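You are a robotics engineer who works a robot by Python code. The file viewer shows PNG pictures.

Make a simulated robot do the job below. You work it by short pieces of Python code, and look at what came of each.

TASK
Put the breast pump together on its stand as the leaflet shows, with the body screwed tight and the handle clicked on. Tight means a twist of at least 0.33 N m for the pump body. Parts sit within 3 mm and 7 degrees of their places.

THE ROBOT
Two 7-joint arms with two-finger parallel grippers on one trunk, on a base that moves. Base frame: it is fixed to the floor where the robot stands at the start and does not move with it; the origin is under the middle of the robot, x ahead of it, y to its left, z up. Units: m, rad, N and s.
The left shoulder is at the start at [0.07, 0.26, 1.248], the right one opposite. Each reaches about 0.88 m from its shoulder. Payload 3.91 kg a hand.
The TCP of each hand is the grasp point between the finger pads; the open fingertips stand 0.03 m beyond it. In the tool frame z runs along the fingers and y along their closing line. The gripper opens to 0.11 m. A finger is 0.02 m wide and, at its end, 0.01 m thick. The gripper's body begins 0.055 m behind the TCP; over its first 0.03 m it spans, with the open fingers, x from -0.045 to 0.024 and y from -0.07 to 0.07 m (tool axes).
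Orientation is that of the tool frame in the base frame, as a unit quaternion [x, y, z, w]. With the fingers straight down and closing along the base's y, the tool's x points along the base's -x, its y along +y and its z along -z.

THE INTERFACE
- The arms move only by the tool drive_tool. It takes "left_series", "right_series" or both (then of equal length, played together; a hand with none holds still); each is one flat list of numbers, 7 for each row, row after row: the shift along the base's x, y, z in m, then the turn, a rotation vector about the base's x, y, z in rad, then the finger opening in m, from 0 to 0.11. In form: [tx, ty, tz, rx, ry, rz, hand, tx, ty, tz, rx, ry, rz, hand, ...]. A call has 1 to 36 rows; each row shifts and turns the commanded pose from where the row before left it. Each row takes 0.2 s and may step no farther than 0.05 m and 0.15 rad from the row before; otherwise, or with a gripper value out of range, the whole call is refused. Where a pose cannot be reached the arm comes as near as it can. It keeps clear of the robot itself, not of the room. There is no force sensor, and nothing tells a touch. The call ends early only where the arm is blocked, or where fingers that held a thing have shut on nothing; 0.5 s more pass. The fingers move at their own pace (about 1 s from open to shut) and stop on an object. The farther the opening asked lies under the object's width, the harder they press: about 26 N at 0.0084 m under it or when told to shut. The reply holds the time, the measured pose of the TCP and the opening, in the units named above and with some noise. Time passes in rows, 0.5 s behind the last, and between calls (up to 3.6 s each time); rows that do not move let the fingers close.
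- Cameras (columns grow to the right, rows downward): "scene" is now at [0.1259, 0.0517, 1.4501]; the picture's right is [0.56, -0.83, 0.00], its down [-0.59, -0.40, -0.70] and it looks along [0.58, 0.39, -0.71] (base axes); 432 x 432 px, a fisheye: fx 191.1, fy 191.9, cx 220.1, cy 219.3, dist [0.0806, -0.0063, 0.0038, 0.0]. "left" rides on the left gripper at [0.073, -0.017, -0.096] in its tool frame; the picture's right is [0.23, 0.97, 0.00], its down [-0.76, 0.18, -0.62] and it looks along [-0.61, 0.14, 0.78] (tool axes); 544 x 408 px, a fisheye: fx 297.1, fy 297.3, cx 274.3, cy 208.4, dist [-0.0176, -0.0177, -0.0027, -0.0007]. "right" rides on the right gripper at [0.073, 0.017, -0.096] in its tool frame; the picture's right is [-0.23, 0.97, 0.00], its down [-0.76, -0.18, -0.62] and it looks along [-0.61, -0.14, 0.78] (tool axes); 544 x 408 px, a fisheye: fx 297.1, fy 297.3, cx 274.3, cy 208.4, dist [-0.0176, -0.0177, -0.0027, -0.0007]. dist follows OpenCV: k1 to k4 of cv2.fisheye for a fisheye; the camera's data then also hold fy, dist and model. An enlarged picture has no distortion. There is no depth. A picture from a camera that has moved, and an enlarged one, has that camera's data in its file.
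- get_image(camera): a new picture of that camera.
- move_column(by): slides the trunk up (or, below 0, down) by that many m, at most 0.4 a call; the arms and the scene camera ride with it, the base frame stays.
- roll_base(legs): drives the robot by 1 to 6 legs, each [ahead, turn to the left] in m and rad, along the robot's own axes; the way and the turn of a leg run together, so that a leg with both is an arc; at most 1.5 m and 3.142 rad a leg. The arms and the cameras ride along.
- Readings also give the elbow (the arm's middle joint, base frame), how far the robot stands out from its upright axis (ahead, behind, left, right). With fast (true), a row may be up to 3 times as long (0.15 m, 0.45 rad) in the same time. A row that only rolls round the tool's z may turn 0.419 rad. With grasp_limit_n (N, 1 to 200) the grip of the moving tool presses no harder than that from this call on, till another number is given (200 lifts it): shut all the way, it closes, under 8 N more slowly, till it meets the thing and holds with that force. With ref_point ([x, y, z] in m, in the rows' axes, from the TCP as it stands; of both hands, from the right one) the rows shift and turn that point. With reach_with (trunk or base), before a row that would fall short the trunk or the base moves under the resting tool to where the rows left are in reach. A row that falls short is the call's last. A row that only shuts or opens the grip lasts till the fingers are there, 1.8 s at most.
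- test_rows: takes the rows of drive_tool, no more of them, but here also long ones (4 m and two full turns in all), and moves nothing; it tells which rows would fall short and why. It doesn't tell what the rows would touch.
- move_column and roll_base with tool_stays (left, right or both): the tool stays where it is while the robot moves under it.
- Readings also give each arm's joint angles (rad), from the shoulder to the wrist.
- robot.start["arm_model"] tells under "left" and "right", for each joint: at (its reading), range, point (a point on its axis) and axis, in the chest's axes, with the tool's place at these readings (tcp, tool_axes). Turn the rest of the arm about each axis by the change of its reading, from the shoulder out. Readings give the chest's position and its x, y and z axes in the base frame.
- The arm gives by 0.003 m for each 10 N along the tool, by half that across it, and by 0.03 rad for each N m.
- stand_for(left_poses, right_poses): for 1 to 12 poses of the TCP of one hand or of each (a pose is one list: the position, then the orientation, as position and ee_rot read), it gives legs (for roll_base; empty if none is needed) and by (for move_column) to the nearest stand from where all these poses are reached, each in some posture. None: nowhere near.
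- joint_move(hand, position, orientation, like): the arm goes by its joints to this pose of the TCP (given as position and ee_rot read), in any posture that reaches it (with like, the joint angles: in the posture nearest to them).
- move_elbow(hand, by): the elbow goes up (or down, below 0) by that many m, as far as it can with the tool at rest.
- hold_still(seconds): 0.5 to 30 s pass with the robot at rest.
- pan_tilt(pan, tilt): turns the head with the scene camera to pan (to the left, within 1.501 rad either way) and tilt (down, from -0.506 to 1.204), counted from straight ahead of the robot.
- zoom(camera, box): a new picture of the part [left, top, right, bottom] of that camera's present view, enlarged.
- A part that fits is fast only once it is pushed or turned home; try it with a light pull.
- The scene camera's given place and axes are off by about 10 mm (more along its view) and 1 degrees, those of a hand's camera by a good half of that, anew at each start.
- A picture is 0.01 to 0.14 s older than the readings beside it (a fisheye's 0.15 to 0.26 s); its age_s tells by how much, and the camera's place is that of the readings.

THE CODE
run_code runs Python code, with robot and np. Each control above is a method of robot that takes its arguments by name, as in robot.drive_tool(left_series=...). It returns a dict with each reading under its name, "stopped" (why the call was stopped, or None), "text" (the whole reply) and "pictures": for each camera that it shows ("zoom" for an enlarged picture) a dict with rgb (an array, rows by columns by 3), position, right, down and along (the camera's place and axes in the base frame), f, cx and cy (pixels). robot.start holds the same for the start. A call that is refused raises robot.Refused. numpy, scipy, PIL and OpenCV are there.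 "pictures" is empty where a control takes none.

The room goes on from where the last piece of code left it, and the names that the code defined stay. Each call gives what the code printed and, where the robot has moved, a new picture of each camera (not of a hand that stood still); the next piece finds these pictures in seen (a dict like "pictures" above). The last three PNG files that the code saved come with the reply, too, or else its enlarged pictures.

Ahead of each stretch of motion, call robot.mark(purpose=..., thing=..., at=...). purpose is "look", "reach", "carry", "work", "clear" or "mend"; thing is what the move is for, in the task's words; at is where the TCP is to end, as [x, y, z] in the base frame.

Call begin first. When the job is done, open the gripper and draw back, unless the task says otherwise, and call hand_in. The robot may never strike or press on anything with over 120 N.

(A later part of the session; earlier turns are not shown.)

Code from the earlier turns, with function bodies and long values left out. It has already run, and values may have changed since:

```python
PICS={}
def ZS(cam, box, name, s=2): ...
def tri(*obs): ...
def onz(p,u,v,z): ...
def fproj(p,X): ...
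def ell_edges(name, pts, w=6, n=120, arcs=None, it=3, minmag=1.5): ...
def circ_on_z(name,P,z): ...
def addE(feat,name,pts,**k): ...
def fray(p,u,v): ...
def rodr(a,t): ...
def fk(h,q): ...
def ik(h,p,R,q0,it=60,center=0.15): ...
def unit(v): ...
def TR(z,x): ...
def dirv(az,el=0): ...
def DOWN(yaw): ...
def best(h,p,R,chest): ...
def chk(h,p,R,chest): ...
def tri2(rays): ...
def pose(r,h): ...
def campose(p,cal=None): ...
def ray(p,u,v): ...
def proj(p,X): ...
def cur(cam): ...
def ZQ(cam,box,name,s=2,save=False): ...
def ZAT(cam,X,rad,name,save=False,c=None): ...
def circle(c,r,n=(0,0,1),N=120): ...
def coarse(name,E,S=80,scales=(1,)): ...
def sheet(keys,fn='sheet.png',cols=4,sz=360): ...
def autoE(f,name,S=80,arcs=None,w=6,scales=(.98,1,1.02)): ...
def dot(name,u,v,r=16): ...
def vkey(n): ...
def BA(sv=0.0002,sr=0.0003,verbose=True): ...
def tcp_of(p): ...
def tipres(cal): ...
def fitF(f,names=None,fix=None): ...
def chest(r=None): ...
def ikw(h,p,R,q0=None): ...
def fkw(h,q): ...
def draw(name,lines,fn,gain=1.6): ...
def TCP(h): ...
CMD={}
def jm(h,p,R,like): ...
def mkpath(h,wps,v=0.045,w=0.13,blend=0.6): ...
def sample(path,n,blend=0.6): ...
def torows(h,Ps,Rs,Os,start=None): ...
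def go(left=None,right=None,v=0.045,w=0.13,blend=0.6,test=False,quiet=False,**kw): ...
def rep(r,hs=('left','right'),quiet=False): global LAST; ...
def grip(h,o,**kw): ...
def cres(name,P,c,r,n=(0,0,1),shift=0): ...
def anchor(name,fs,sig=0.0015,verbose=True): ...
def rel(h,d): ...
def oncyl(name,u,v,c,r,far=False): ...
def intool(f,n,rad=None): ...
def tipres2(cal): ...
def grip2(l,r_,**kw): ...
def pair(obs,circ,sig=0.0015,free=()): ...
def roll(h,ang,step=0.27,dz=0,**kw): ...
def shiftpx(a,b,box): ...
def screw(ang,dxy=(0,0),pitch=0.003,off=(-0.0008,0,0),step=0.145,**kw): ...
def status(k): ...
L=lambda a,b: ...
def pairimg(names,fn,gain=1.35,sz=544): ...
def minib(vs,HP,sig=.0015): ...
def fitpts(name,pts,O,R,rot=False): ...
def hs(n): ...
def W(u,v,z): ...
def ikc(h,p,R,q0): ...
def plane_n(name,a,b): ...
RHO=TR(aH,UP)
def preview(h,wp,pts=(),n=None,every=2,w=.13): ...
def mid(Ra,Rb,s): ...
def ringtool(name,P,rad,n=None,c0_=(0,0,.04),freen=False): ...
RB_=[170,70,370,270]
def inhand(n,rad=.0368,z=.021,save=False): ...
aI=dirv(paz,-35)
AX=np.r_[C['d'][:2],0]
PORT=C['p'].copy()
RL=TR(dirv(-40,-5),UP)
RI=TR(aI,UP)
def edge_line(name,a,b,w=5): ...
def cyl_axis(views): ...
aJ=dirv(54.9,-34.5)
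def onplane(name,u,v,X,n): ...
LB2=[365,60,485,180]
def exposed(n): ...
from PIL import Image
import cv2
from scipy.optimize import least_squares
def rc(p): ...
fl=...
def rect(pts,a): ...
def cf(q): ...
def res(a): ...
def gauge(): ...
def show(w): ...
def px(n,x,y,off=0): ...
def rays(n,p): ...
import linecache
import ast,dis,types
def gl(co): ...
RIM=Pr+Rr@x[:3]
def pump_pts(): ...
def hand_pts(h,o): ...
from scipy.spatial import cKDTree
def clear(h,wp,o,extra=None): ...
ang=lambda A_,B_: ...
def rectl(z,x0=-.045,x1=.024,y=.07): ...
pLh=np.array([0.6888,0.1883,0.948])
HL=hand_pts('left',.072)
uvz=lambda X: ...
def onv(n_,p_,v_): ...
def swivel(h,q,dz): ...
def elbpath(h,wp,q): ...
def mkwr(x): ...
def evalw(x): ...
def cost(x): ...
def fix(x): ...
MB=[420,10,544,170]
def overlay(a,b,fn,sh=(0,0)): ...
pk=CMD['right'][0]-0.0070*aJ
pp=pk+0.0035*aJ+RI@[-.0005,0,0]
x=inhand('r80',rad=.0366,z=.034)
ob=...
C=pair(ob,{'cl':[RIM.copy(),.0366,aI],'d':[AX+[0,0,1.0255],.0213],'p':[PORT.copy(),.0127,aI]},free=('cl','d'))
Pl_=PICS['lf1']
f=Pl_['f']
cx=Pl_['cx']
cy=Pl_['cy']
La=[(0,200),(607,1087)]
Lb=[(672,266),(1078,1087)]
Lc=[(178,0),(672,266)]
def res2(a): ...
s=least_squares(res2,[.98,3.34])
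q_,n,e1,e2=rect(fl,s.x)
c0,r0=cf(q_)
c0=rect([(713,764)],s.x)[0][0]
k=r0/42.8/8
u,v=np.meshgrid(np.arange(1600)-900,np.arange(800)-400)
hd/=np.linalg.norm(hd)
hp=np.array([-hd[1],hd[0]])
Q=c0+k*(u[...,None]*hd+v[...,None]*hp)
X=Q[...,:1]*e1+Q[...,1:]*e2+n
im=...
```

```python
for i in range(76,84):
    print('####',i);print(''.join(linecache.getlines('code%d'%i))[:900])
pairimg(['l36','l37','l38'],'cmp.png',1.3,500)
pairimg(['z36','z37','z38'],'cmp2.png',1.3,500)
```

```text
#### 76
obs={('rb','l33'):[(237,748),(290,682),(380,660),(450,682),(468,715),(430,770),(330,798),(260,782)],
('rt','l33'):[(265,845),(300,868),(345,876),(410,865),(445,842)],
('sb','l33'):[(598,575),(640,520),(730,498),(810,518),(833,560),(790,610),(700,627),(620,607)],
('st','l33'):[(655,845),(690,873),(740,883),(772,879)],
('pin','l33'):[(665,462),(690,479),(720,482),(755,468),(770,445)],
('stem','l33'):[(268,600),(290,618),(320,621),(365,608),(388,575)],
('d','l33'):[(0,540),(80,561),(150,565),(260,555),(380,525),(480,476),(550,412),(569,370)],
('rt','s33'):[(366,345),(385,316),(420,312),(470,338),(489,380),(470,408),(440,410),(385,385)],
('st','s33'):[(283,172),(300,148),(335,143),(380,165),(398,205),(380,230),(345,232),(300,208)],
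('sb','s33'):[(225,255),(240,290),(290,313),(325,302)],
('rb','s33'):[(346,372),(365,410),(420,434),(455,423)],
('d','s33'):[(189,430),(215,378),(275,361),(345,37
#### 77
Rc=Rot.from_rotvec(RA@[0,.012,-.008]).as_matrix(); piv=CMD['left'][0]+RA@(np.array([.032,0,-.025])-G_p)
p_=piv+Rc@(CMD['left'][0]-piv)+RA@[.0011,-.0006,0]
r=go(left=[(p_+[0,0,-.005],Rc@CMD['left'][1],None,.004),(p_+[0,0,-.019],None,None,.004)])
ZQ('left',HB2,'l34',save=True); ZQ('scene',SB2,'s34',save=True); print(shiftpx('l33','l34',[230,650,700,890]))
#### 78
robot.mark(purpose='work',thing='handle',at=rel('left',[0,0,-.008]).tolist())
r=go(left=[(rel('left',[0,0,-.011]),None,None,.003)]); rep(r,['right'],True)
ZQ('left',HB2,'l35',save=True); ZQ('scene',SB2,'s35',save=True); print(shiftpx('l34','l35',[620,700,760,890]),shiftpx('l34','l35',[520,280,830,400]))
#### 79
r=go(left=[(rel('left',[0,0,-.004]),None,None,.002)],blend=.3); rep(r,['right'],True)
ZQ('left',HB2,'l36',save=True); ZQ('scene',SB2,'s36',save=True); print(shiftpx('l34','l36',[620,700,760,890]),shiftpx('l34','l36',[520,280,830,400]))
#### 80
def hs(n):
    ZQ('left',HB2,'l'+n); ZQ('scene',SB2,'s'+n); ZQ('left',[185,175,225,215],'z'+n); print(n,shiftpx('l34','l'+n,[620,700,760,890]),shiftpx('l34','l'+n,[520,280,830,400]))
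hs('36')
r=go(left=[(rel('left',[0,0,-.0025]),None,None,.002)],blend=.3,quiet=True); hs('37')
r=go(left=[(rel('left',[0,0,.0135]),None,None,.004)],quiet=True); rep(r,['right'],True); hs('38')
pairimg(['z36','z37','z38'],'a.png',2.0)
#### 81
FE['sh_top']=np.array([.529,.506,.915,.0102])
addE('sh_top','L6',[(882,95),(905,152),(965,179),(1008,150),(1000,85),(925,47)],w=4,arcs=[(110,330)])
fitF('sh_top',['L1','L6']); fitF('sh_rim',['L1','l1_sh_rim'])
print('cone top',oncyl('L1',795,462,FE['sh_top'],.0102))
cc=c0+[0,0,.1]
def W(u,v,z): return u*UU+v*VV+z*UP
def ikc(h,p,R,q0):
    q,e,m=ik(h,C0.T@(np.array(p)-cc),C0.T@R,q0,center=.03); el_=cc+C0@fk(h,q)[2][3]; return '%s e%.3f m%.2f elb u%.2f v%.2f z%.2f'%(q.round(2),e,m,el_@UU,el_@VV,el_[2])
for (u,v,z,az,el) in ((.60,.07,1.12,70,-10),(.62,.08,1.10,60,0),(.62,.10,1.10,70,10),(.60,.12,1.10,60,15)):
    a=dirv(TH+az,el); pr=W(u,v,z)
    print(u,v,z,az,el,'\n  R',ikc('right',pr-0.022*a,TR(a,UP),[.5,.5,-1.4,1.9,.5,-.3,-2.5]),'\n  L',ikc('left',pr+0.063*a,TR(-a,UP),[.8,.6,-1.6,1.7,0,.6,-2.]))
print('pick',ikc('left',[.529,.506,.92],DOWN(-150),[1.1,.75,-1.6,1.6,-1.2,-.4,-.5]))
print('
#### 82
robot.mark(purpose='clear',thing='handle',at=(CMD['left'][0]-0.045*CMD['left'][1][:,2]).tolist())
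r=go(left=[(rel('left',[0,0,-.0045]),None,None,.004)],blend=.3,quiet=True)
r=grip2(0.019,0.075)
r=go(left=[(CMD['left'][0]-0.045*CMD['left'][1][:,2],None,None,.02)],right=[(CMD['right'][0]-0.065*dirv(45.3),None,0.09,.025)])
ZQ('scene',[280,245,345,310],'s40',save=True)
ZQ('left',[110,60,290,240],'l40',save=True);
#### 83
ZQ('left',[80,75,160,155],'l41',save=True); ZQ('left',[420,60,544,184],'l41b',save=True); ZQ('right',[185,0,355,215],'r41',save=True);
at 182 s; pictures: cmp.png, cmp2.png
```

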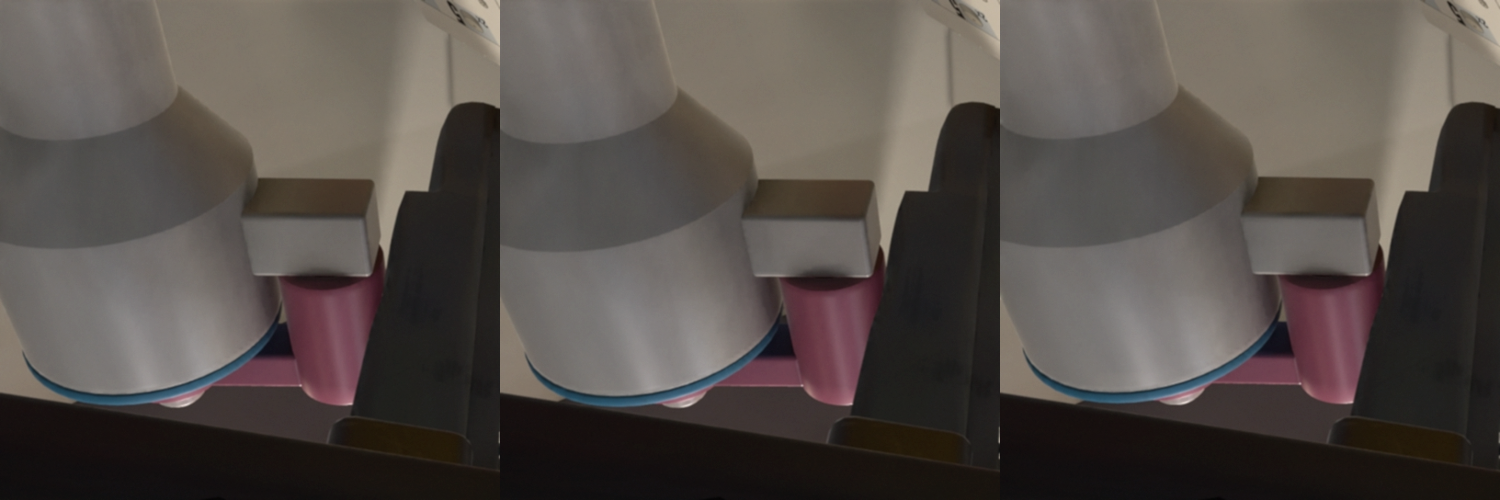

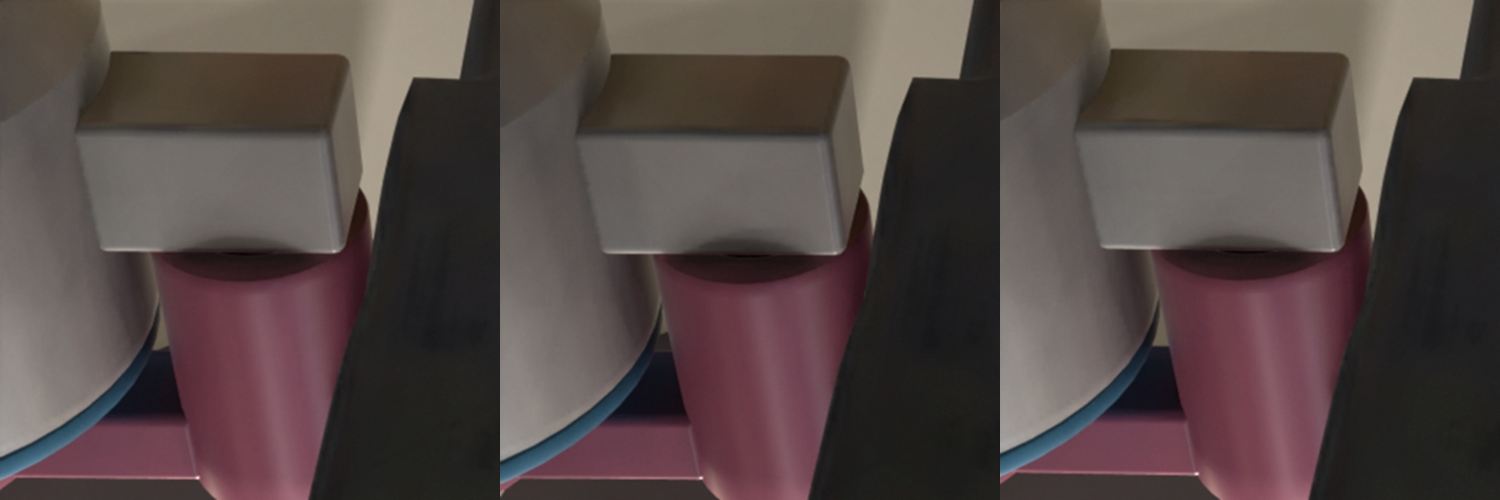

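```python
ZQ('left',LB2,'m83')
pp2=pp+.0055*aJ
robot.mark(purpose='work',thing='cushion',at=pp2.tolist())
r=go(right=[(pp2,None,None,.003)],blend=.3,quiet=True); gauge()
ZQ('left',LB2,'m84'); s1=shiftpx('m83','m84',[150,390,300,490]);print(s1);overlay('m83','m84','o1.png',s1[0])
ZAT('scene',np.array([0.68,0.16,0.96]),0.12,'s84',save=True);
```

```text
t182.8 right cmd [0.6433 0.106  1.0255] err mm cam [-4.4 -4.8  6.5] rd [-3.2 -6.   7.2] rot mrad [14.4 -9.  -4.3] [14.2 -9.3 -3.8] open 0.0598
right err along aJ mm -9.63 left shift along 1.59 cmd s 0.0
(array([ 0, -1]), 0.96)
at 183 s; pictures: scene, o1.png, s84.png
```

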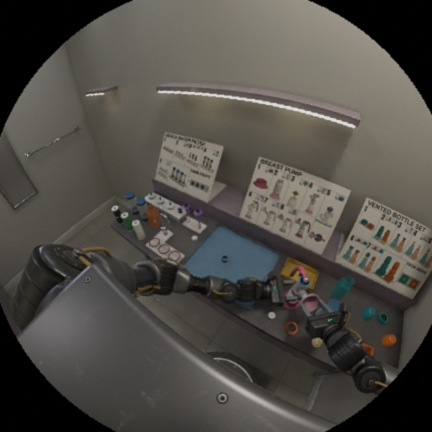

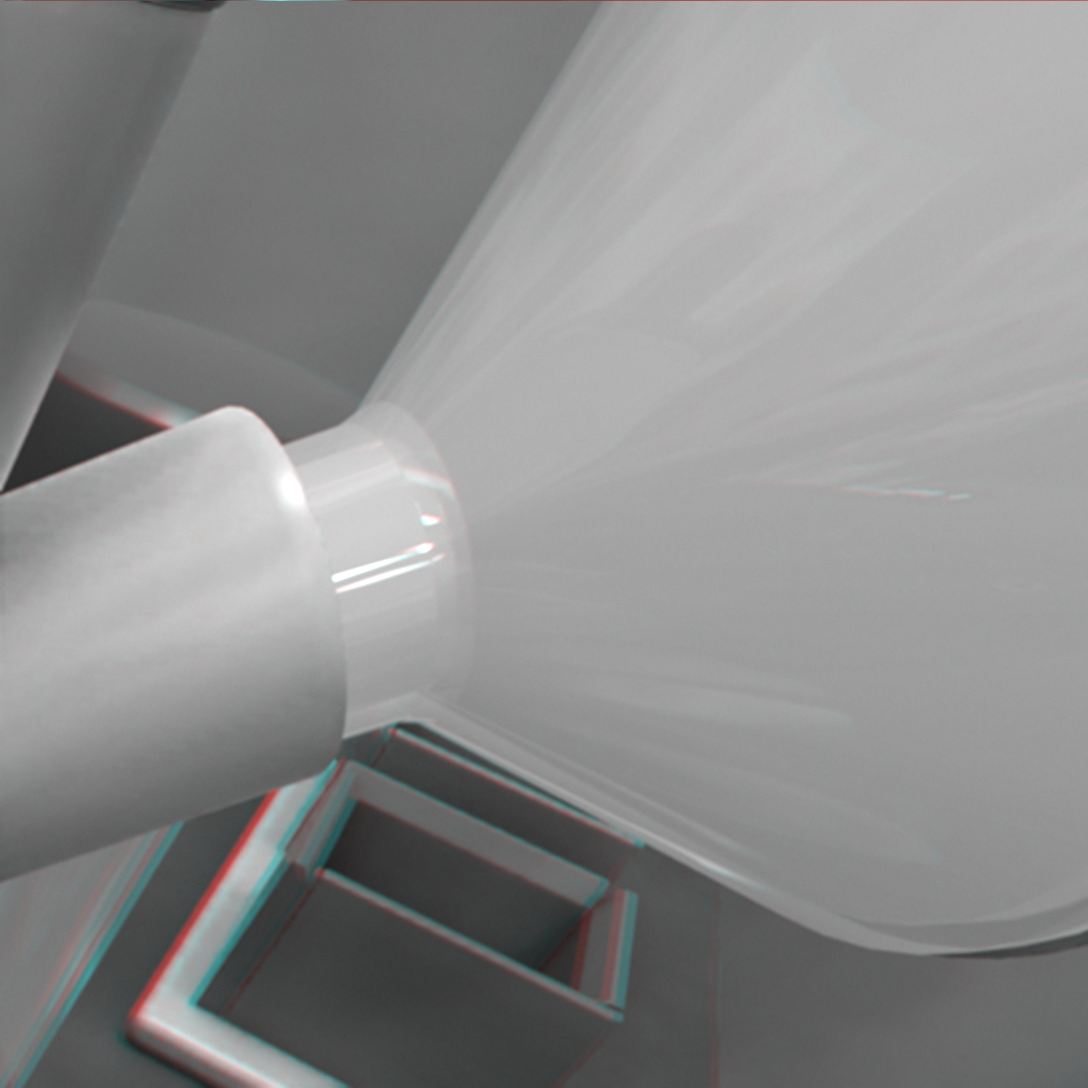

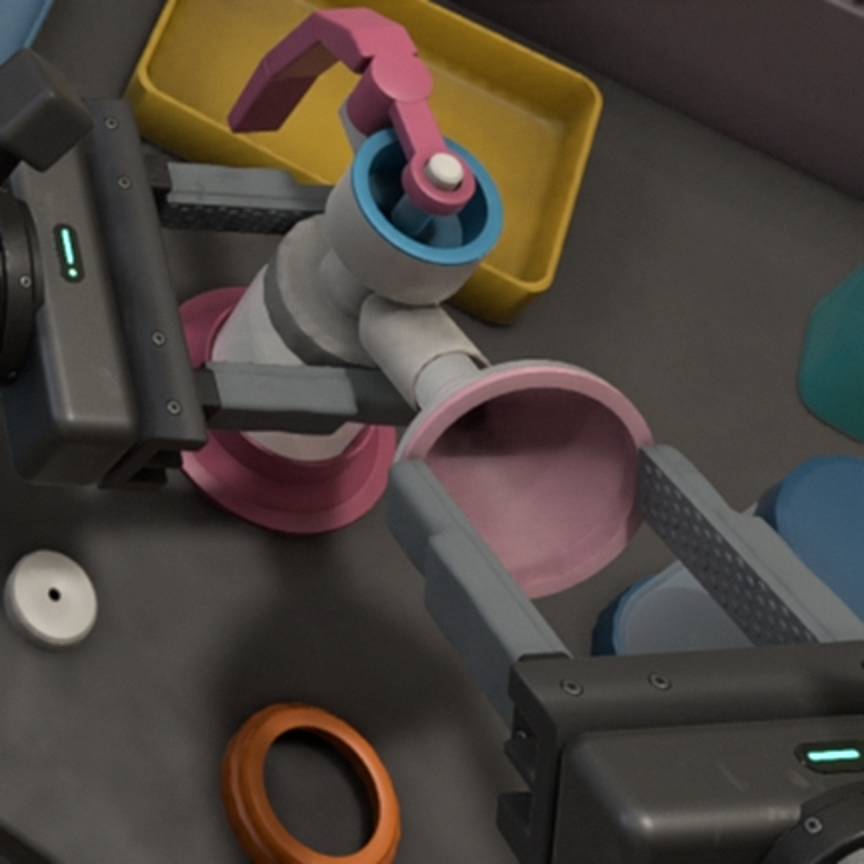

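```python
pb=CMD['right'][0]-0.026*aJ
robot.mark(purpose='clear',thing='cushion',at=pb.tolist())
r=go(right=[(rel('right',-0.014*aJ),None,None,.004),(pb,None,None,.008)],quiet=True)
ZQ('left',MB,'m85',save=True); ZAT('scene',np.array([0.68,0.16,0.96]),0.12,'s85')
robot.mark(purpose='clear',thing='pump body',at=rel('left',-0.075*RL[:,2]).tolist())
r=grip('left',0.072)
ZQ('left',MB,'m86',save=True); ZAT('scene',np.array([0.68,0.16,0.96]),0.12,'s86')
pairimg(['s85','s86'],'cmp.png',1.3,800)
```

```text
t184.7 right cmd [0.631  0.0885 1.0403] err mm cam [-1.8  0.7 -1.1] rd [-2.7 -0.9 -1.3] rot mrad [ 2.4 -1.2 -1.7] [ 0.8 -1.1 -1.4] open 0.0594
t185.2 left cmd [0.688  0.1874 0.948 ] err mm cam [ 1.3  2.2 -1.2] rd [ 1.4  2.4 -0.5] rot mrad [ 2.7  2.8 -3.4] [ 4.8  1.3 -1. ] open 0.072
at 185 s; pictures: scene, right, left, m85.png, m86.png, cmp.png
```

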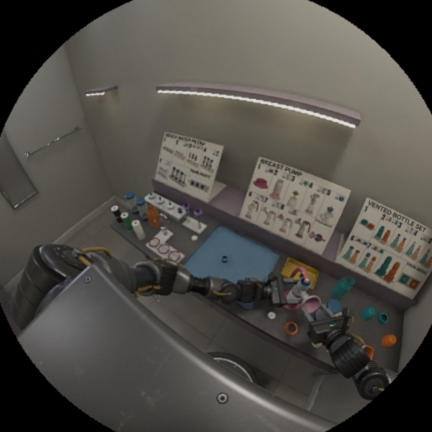

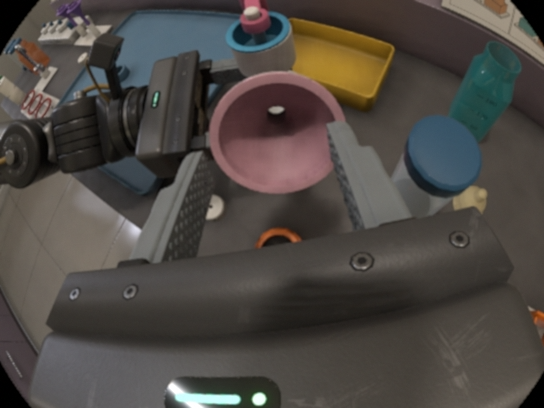

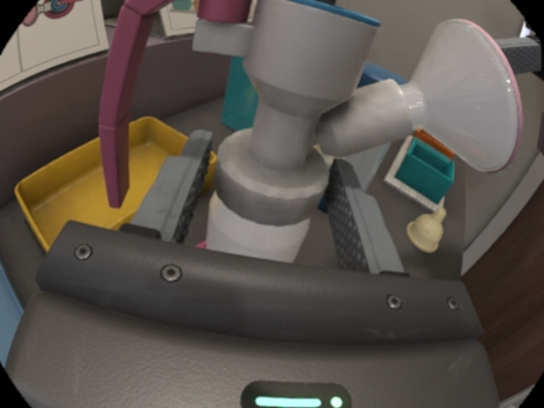

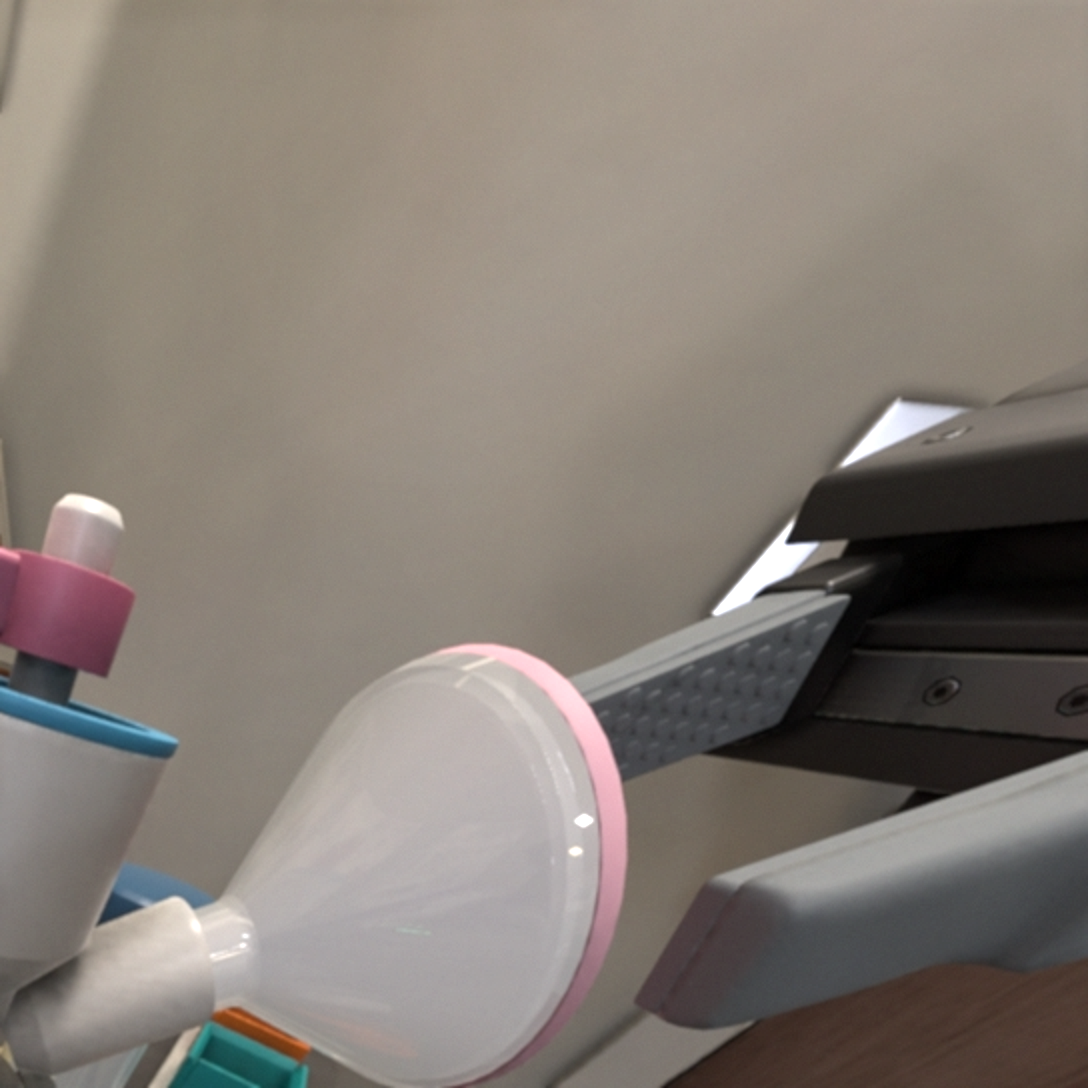

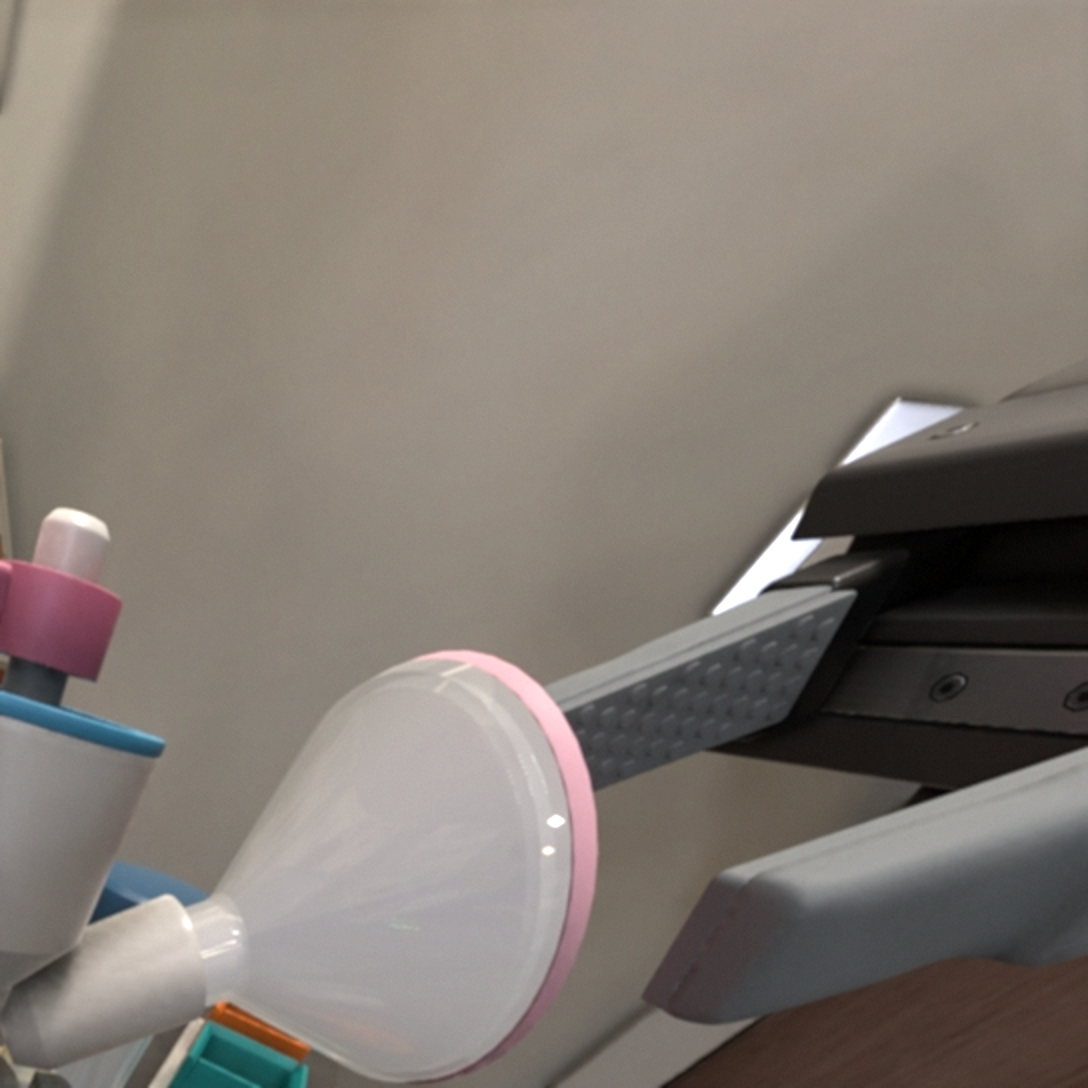

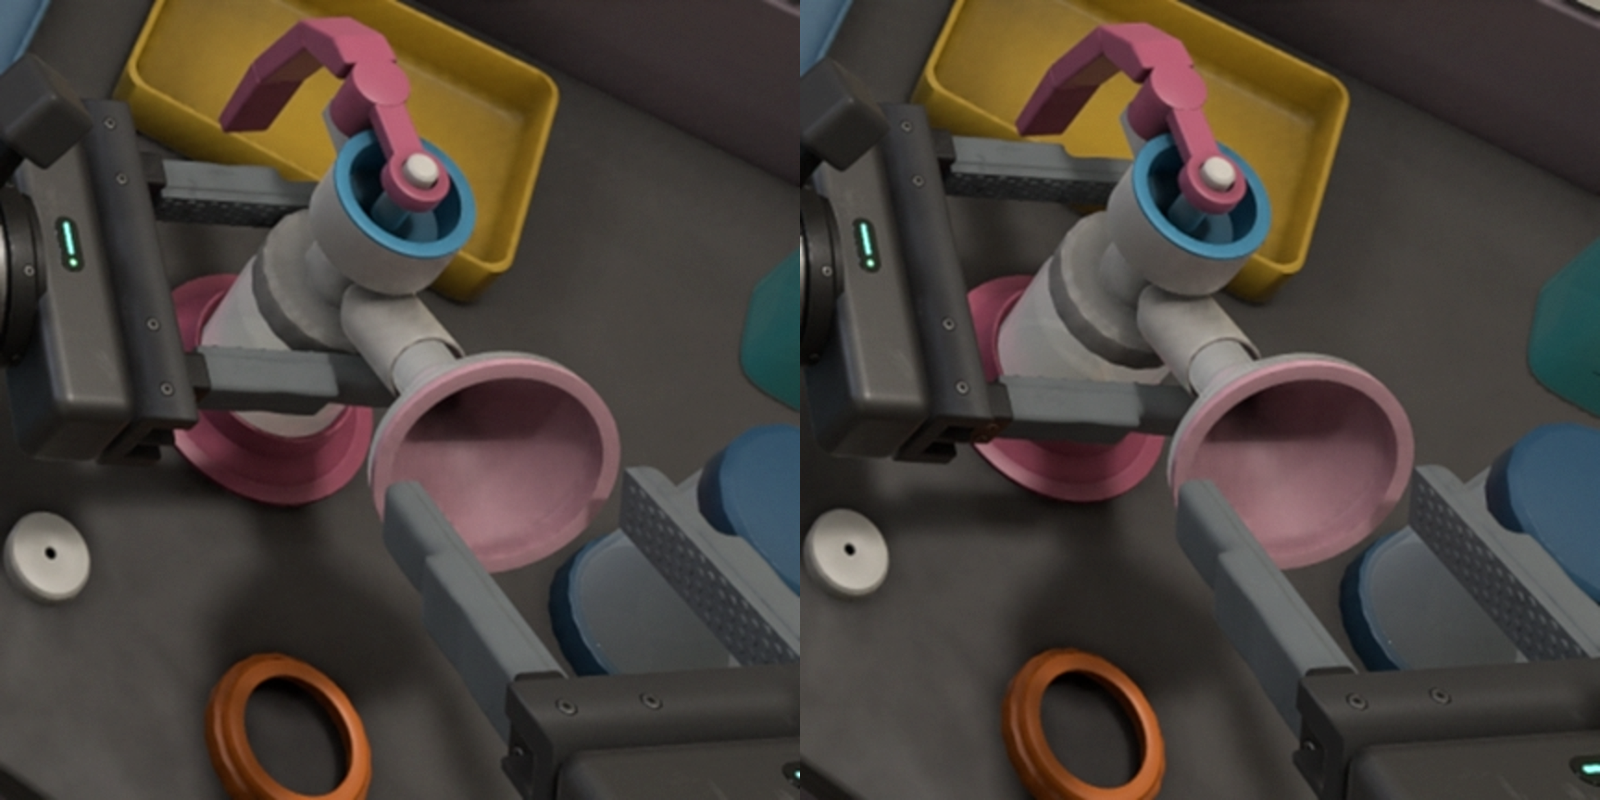

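```python
RIM=np.array([0.6526,0.1186,1.0147])
pLe=pLh-0.17*RL[:,2]+[0,.03,.05]
wl=[(rel('left',-0.075*RL[:,2]+[0,0,.005]),None,None,.02),(pLe,None,0.09,.04)]
pRe=W(.535,.03,1.12)
wr=[(rel('right',-0.004*aJ+[-.012,.006,.03]),mid(RI,RHO,.12),None,.025),(pRe,RHO,0.09)]
preview('left',wl); preview('right',wr,every=1); clear('left',wl,.072); clear('right',wr,.09)
SL=sample(mkpath('left',wl,w=.13),30); SR=sample(mkpath('right',wr,w=.13),30); HR=hand_pts('right',.09)
print([int(cKDTree(a_+HL@A_.T).query(b_+HR@B_.T)[0].min()*1000) for a_,A_,b_,B_ in zip(SL[0],SL[1],SR[0],SR[1])])
go(left=wl,right=wr,test=True)
```

```text
[0.683 0.192 0.949] [] [ 0.47  0.35 -1.32  1.35  0.2   0.21 -2.53] m0.47 e0.000 elb u0.45 v0.36 z1.10
[0.656 0.214 0.954] [] [ 0.44  0.44 -1.33  1.45  0.22  0.2  -2.53] m0.47 e0.000 elb u0.43 v0.39 z1.10
[0.626 0.243 0.965] [] [ 0.4   0.55 -1.32  1.57  0.23  0.2  -2.53] m0.47 e0.000 elb u0.42 v0.43 z1.11
[0.585 0.294 0.994] [] [ 0.37  0.74 -1.31  1.75  0.24  0.2  -2.51] m0.49 e0.000 elb u0.39 v0.49 z1.14
[0.559 0.327 1.013] [] [ 0.35  0.86 -1.3   1.84  0.25  0.23 -2.49] m0.51 e0.000 elb u0.38 v0.52 z1.17
[0.627 0.089 1.049] [] [ 0.66  0.79 -1.61  2.28  0.36 -0.91 -2.36] m0.24 e0.000 elb u0.45 v-0.51 z1.19
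[0.618 0.093 1.065] [] [ 0.65  0.81 -1.61  2.32  0.37 -0.87 -2.39] m0.20 e0.000 elb u0.45 v-0.51 z1.19
[0.602 0.105 1.078] [] [ 0.63  0.8  -1.6   2.33  0.4  -0.78 -2.46] m0.18 e0.000 elb u0.44 v-0.51 z1.19
[0.582 0.122 1.086] [] [ 0.6   0.77 -1.61  2.32  0.42 -0.67 -2.52] m0.19 e0.000 elb u0.44 v-0.50 z1.18
[0.563 0.14  1.094] [] [ 0.58  0.75 -1.62  2.31  0.42 -0.55 -2.56] m0.21 e0.000 elb u0.44 v-0.50 z1.17
[0.543 0.157 1.102] [] [ 0.57  0.71 -1.63  2.28  0.41 -0.43 -2.6 ] m0.23 e0.000 elb u0.44 v-0.49 z1.16
[0.523 0.175 1.11 ] [] [ 0.57  0.67 -1.64  2.25  0.4  -0.32 -2.62] m0.27 e0.000 elb u0.44 v-0.47 z1.15
[0.506 0.19  1.117] [] [ 0.57  0.63 -1.65  2.21  0.38 -0.22 -2.64] m0.30 e0.000 elb u0.45 v-0.46 z1.14
[0.499 0.196 1.12 ] [] [ 0.57  0.61 -1.66  2.19  0.37 -0.18 -2.65] m0.32 e0.000 elb u0.45 v-0.45 z1.14
left clearance mm [9, 9, 9, 9, 9, 9, 9, 9, 9, 10, 11, 13, 15, 17, 20, 23, 26, 30, 34, 38, 43, 48, 53, 59, 65, 72, 79, 86, 94, 100, 107, 113, 120, 126, 131, 136, 140, 143, 145, 147]
right clearance mm [17, 18, 18, 19, 21, 23, 25, 27, 28, 29, 30, 30, 31, 31, 30, 30, 29, 29, 30, 32, 35, 39, 44, 49, 55, 61, 67, 72, 76, 75, 74, 73, 73, 74, 75, 76, 77, 78, 78, 79]
[51, 53, 56, 61, 64, 66, 68, 69, 70, 71, 72, 72, 73, 75, 76, 78, 81, 83, 86, 89, 93, 96, 100, 102, 102, 101, 101, 101, 100, 100]
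9 rows: every row is in reach
at 185 s; pictures: scene
```

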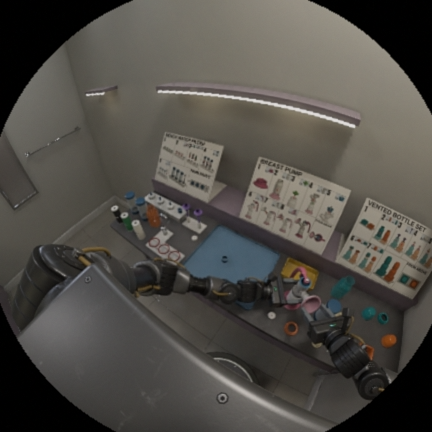

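```python
robot.mark(purpose='clear',thing='breast pump',at=pLe.tolist())
r=go(left=wl,right=wr)
ZAT('left',AX+[0,0,.955],0.125,'l90',save=True); ZAT('scene',np.array([0.69,0.17,0.95]),0.12,'s90',save=True)
ZAT('left',W(.5,-.61,1.15),0.2,'l91');ZQ('scene',[100,150,432,420],'s91');pairimg(['l91','s91'],'cmp.png',1.3,860)
```

```text
t187.5 left cmd [0.5591 0.3272 1.0128] err mm cam [ 1.4 -0.9 -1.8] rd [ 1.1  0.6 -0.7] rot mrad [ 0.5 -1.8 -1. ] [ 0.7 -1.7 -1.4] open 0.09
     q [0.347, 0.852, -1.29, 1.836, 0.246, 0.229, -2.491] elb [0.1952, 0.6153, 1.1676] chest z 1.4181
t187.5 right cmd [0.4985 0.1965 1.12  ] err mm cam [-1.   0.4 -1.7] rd [-1.1 -0.3 -1. ] rot mrad [-1.5  1.5 -0.8] [0.  2.  3.7] open 0.0898
     q [0.578, 0.613, -1.669, 2.194, 0.382, -0.176, -2.648] elb [0.5714, -0.2884, 1.143] chest z 1.4181
at 187 s; pictures: scene, right, left, l90.png, s90.png, cmp.png
```

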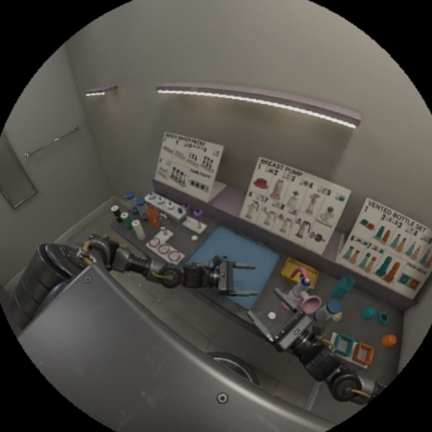

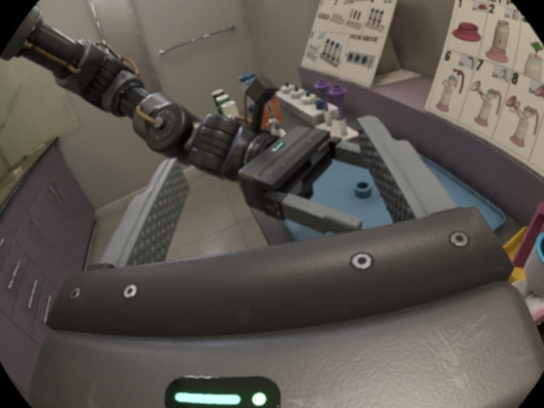

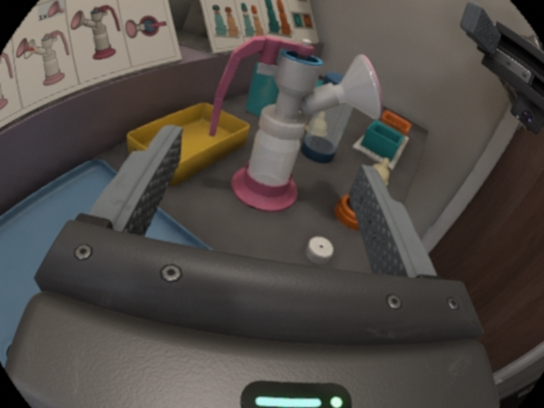

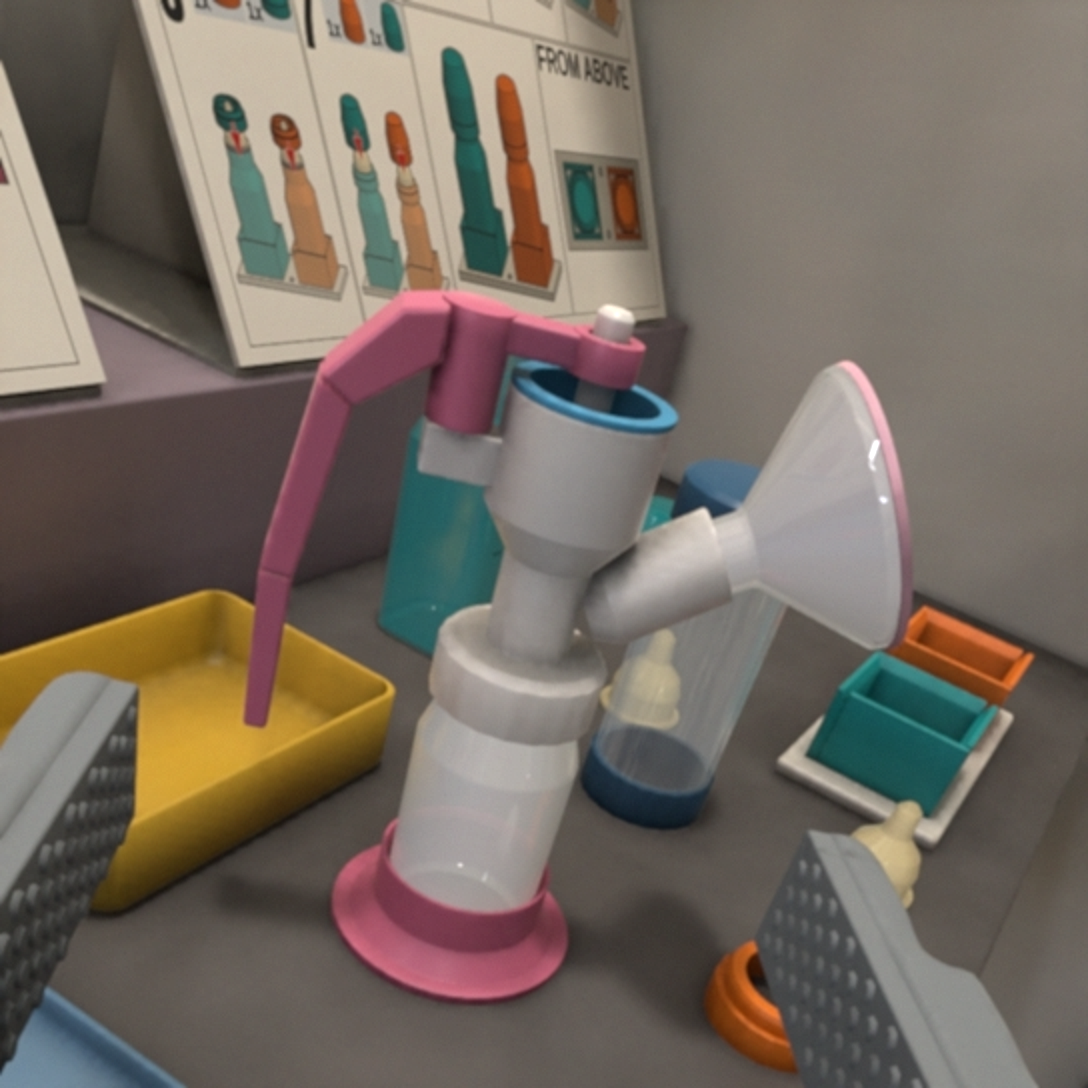

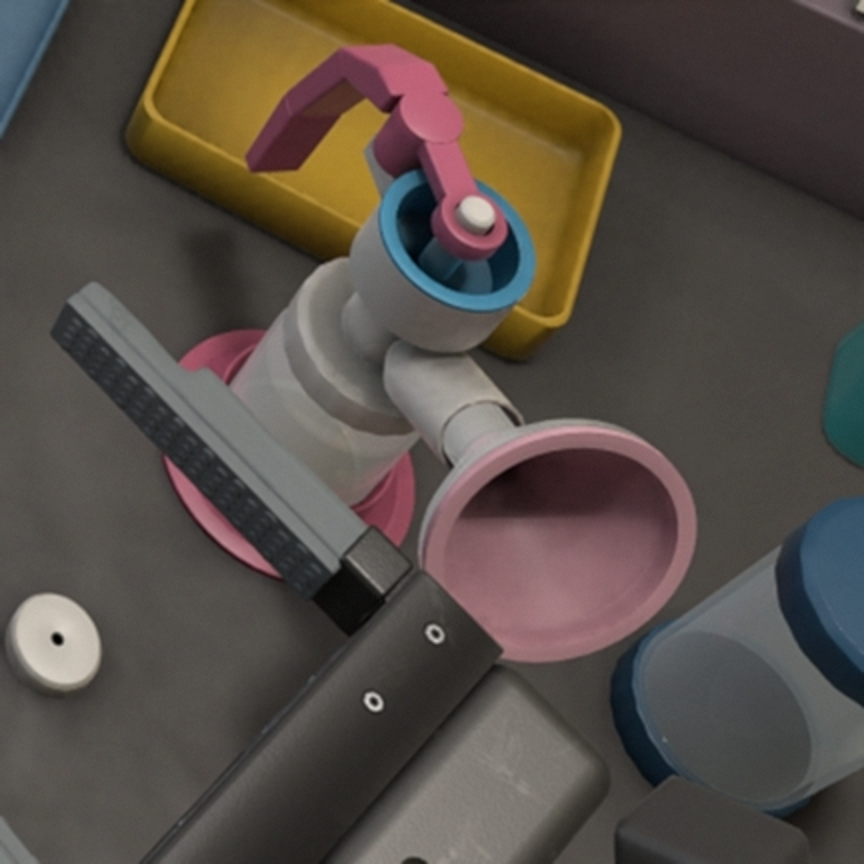

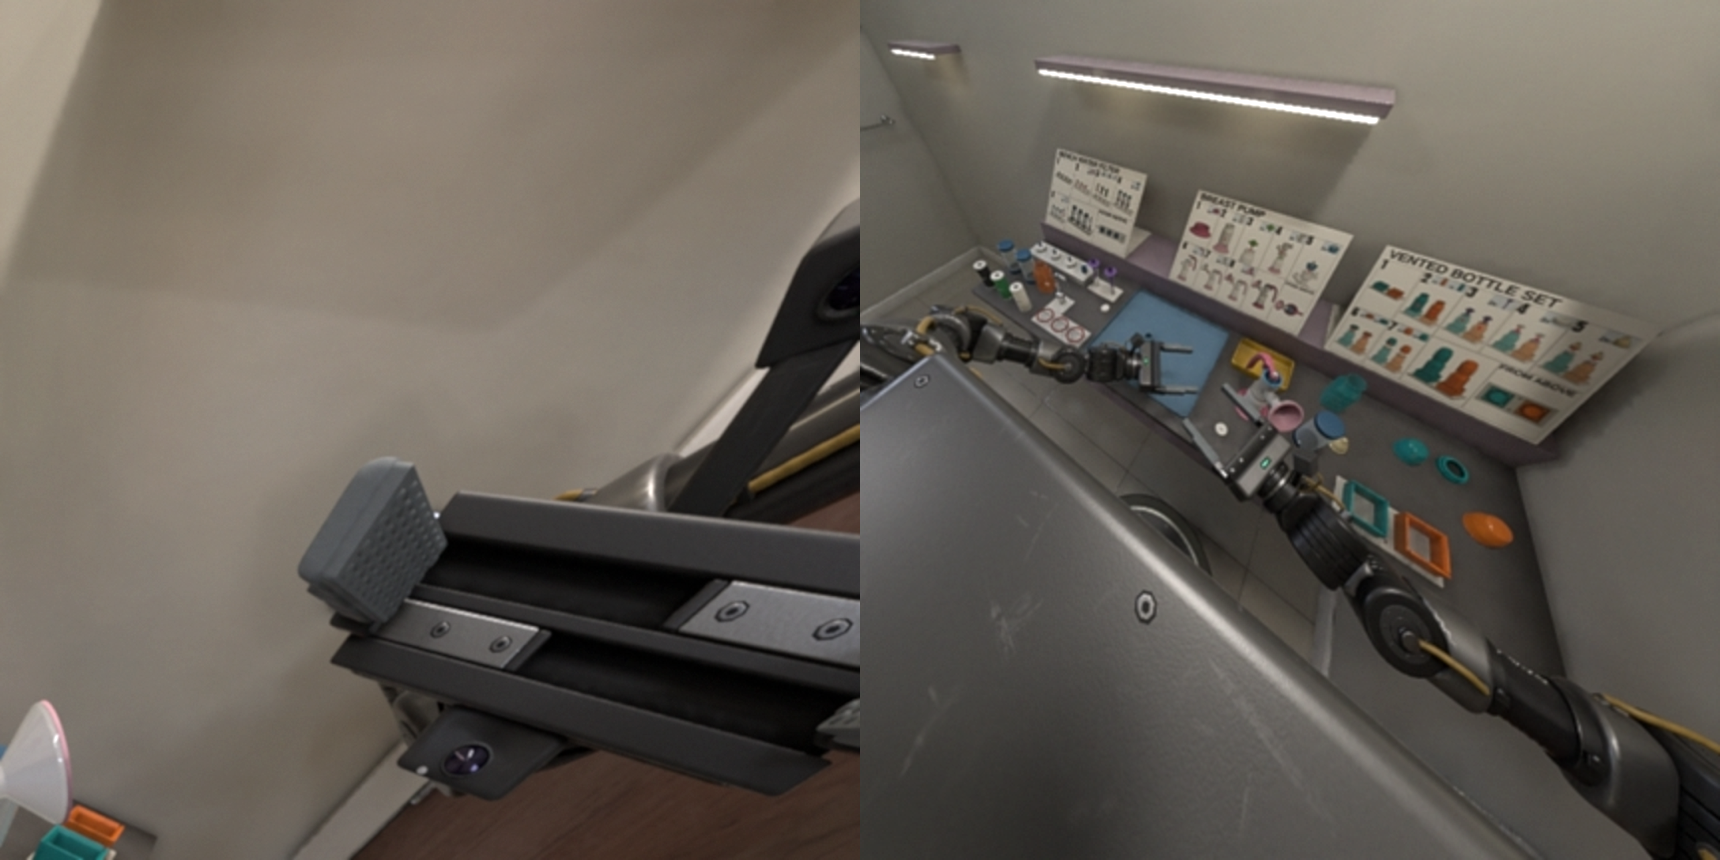

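```python
ob={('f','l90'):[(332,900),(345,870),(375,848),(345,940),(400,980),(470,995),(530,986),(565,950),(560,905)],
('f','s90'):[(180,360),(210,337),(260,330),(168,470),(200,525),(250,565),(413,470),(412,510),(400,540)],
('d','l90'):[(513,374),(530,362),(560,364),(650,390),(677,414),(660,424),(620,420),(560,402),(525,385)],
('d','s90'):[(380,215),(393,184),(420,169),(500,196),(527,232),(533,268),(512,298),(470,305),(420,286),(388,248)]}
C=pair(ob,{'f':[AX+[0,0,.853],.0428],'d':[AX+[0,0,1.0255],.0213]})
print('diaphragm top over stand centre, mm',(C['d']-C['f'])*1000)
ZAT('left',AX+[0,0,.87],0.05,'f1');ZAT('left',AX+[.008,.012,1.025],0.045,'f2');ZAT('left',RIM+.015*aI,0.05,'f3')
pairimg(['f1','f2','f3'],'cmp.png',1.3,640)
```

```text
{'f': array([0.7007, 0.18  , 0.8527]), 'd': array([0.7004, 0.1801, 1.0249])} radii [] rms 0.38 shifts {'l90': array([ 0.5,  0.4, -0.8]), 's90': array([-0.5, -0.4,  0.8])}
diaphragm top over stand centre, mm [ -0.3286   0.154  172.2041]
at 187 s; pictures: cmp.png
```

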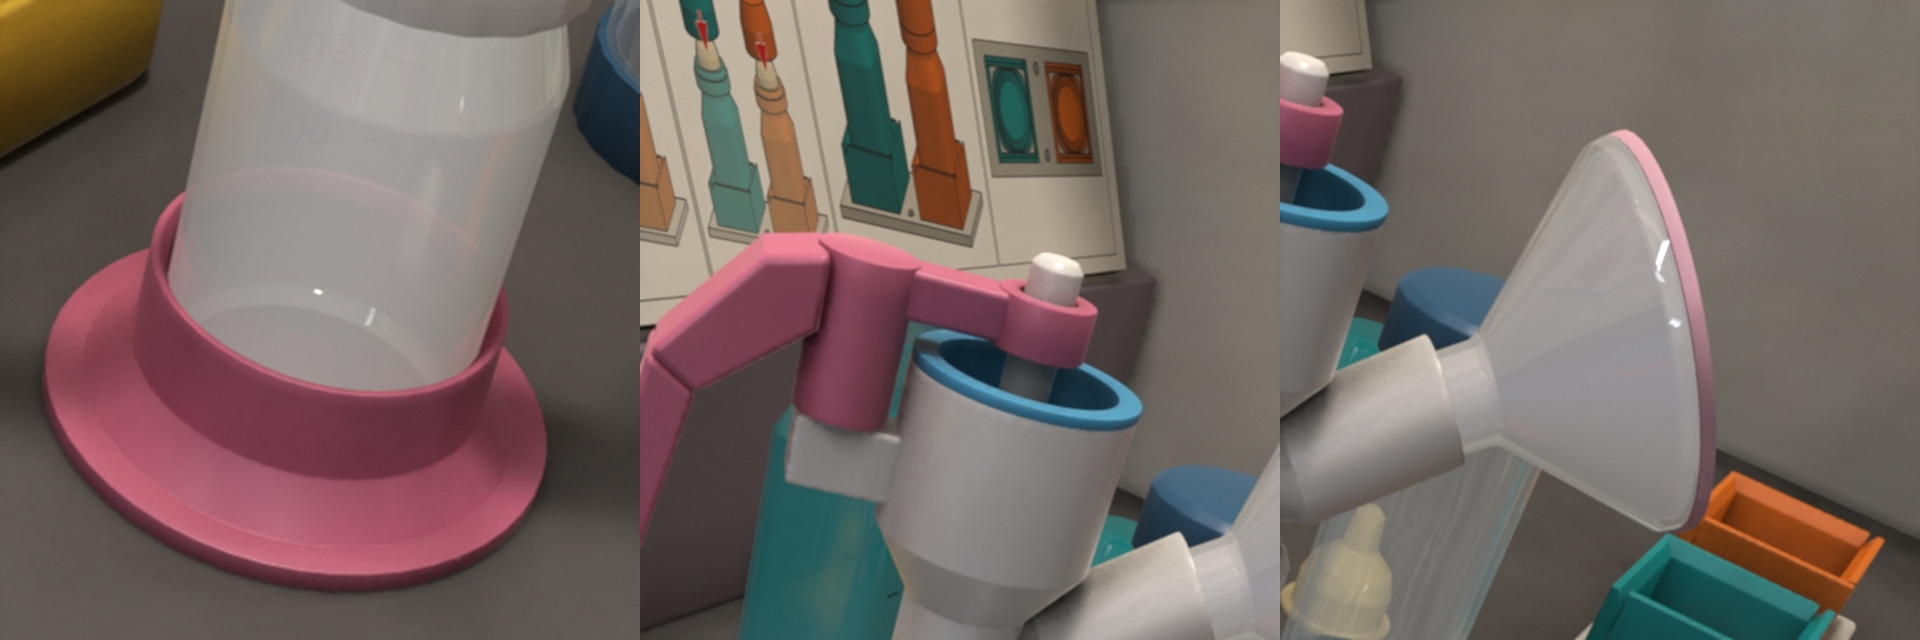

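Request:
hand_in()

```text
Handed in.
```

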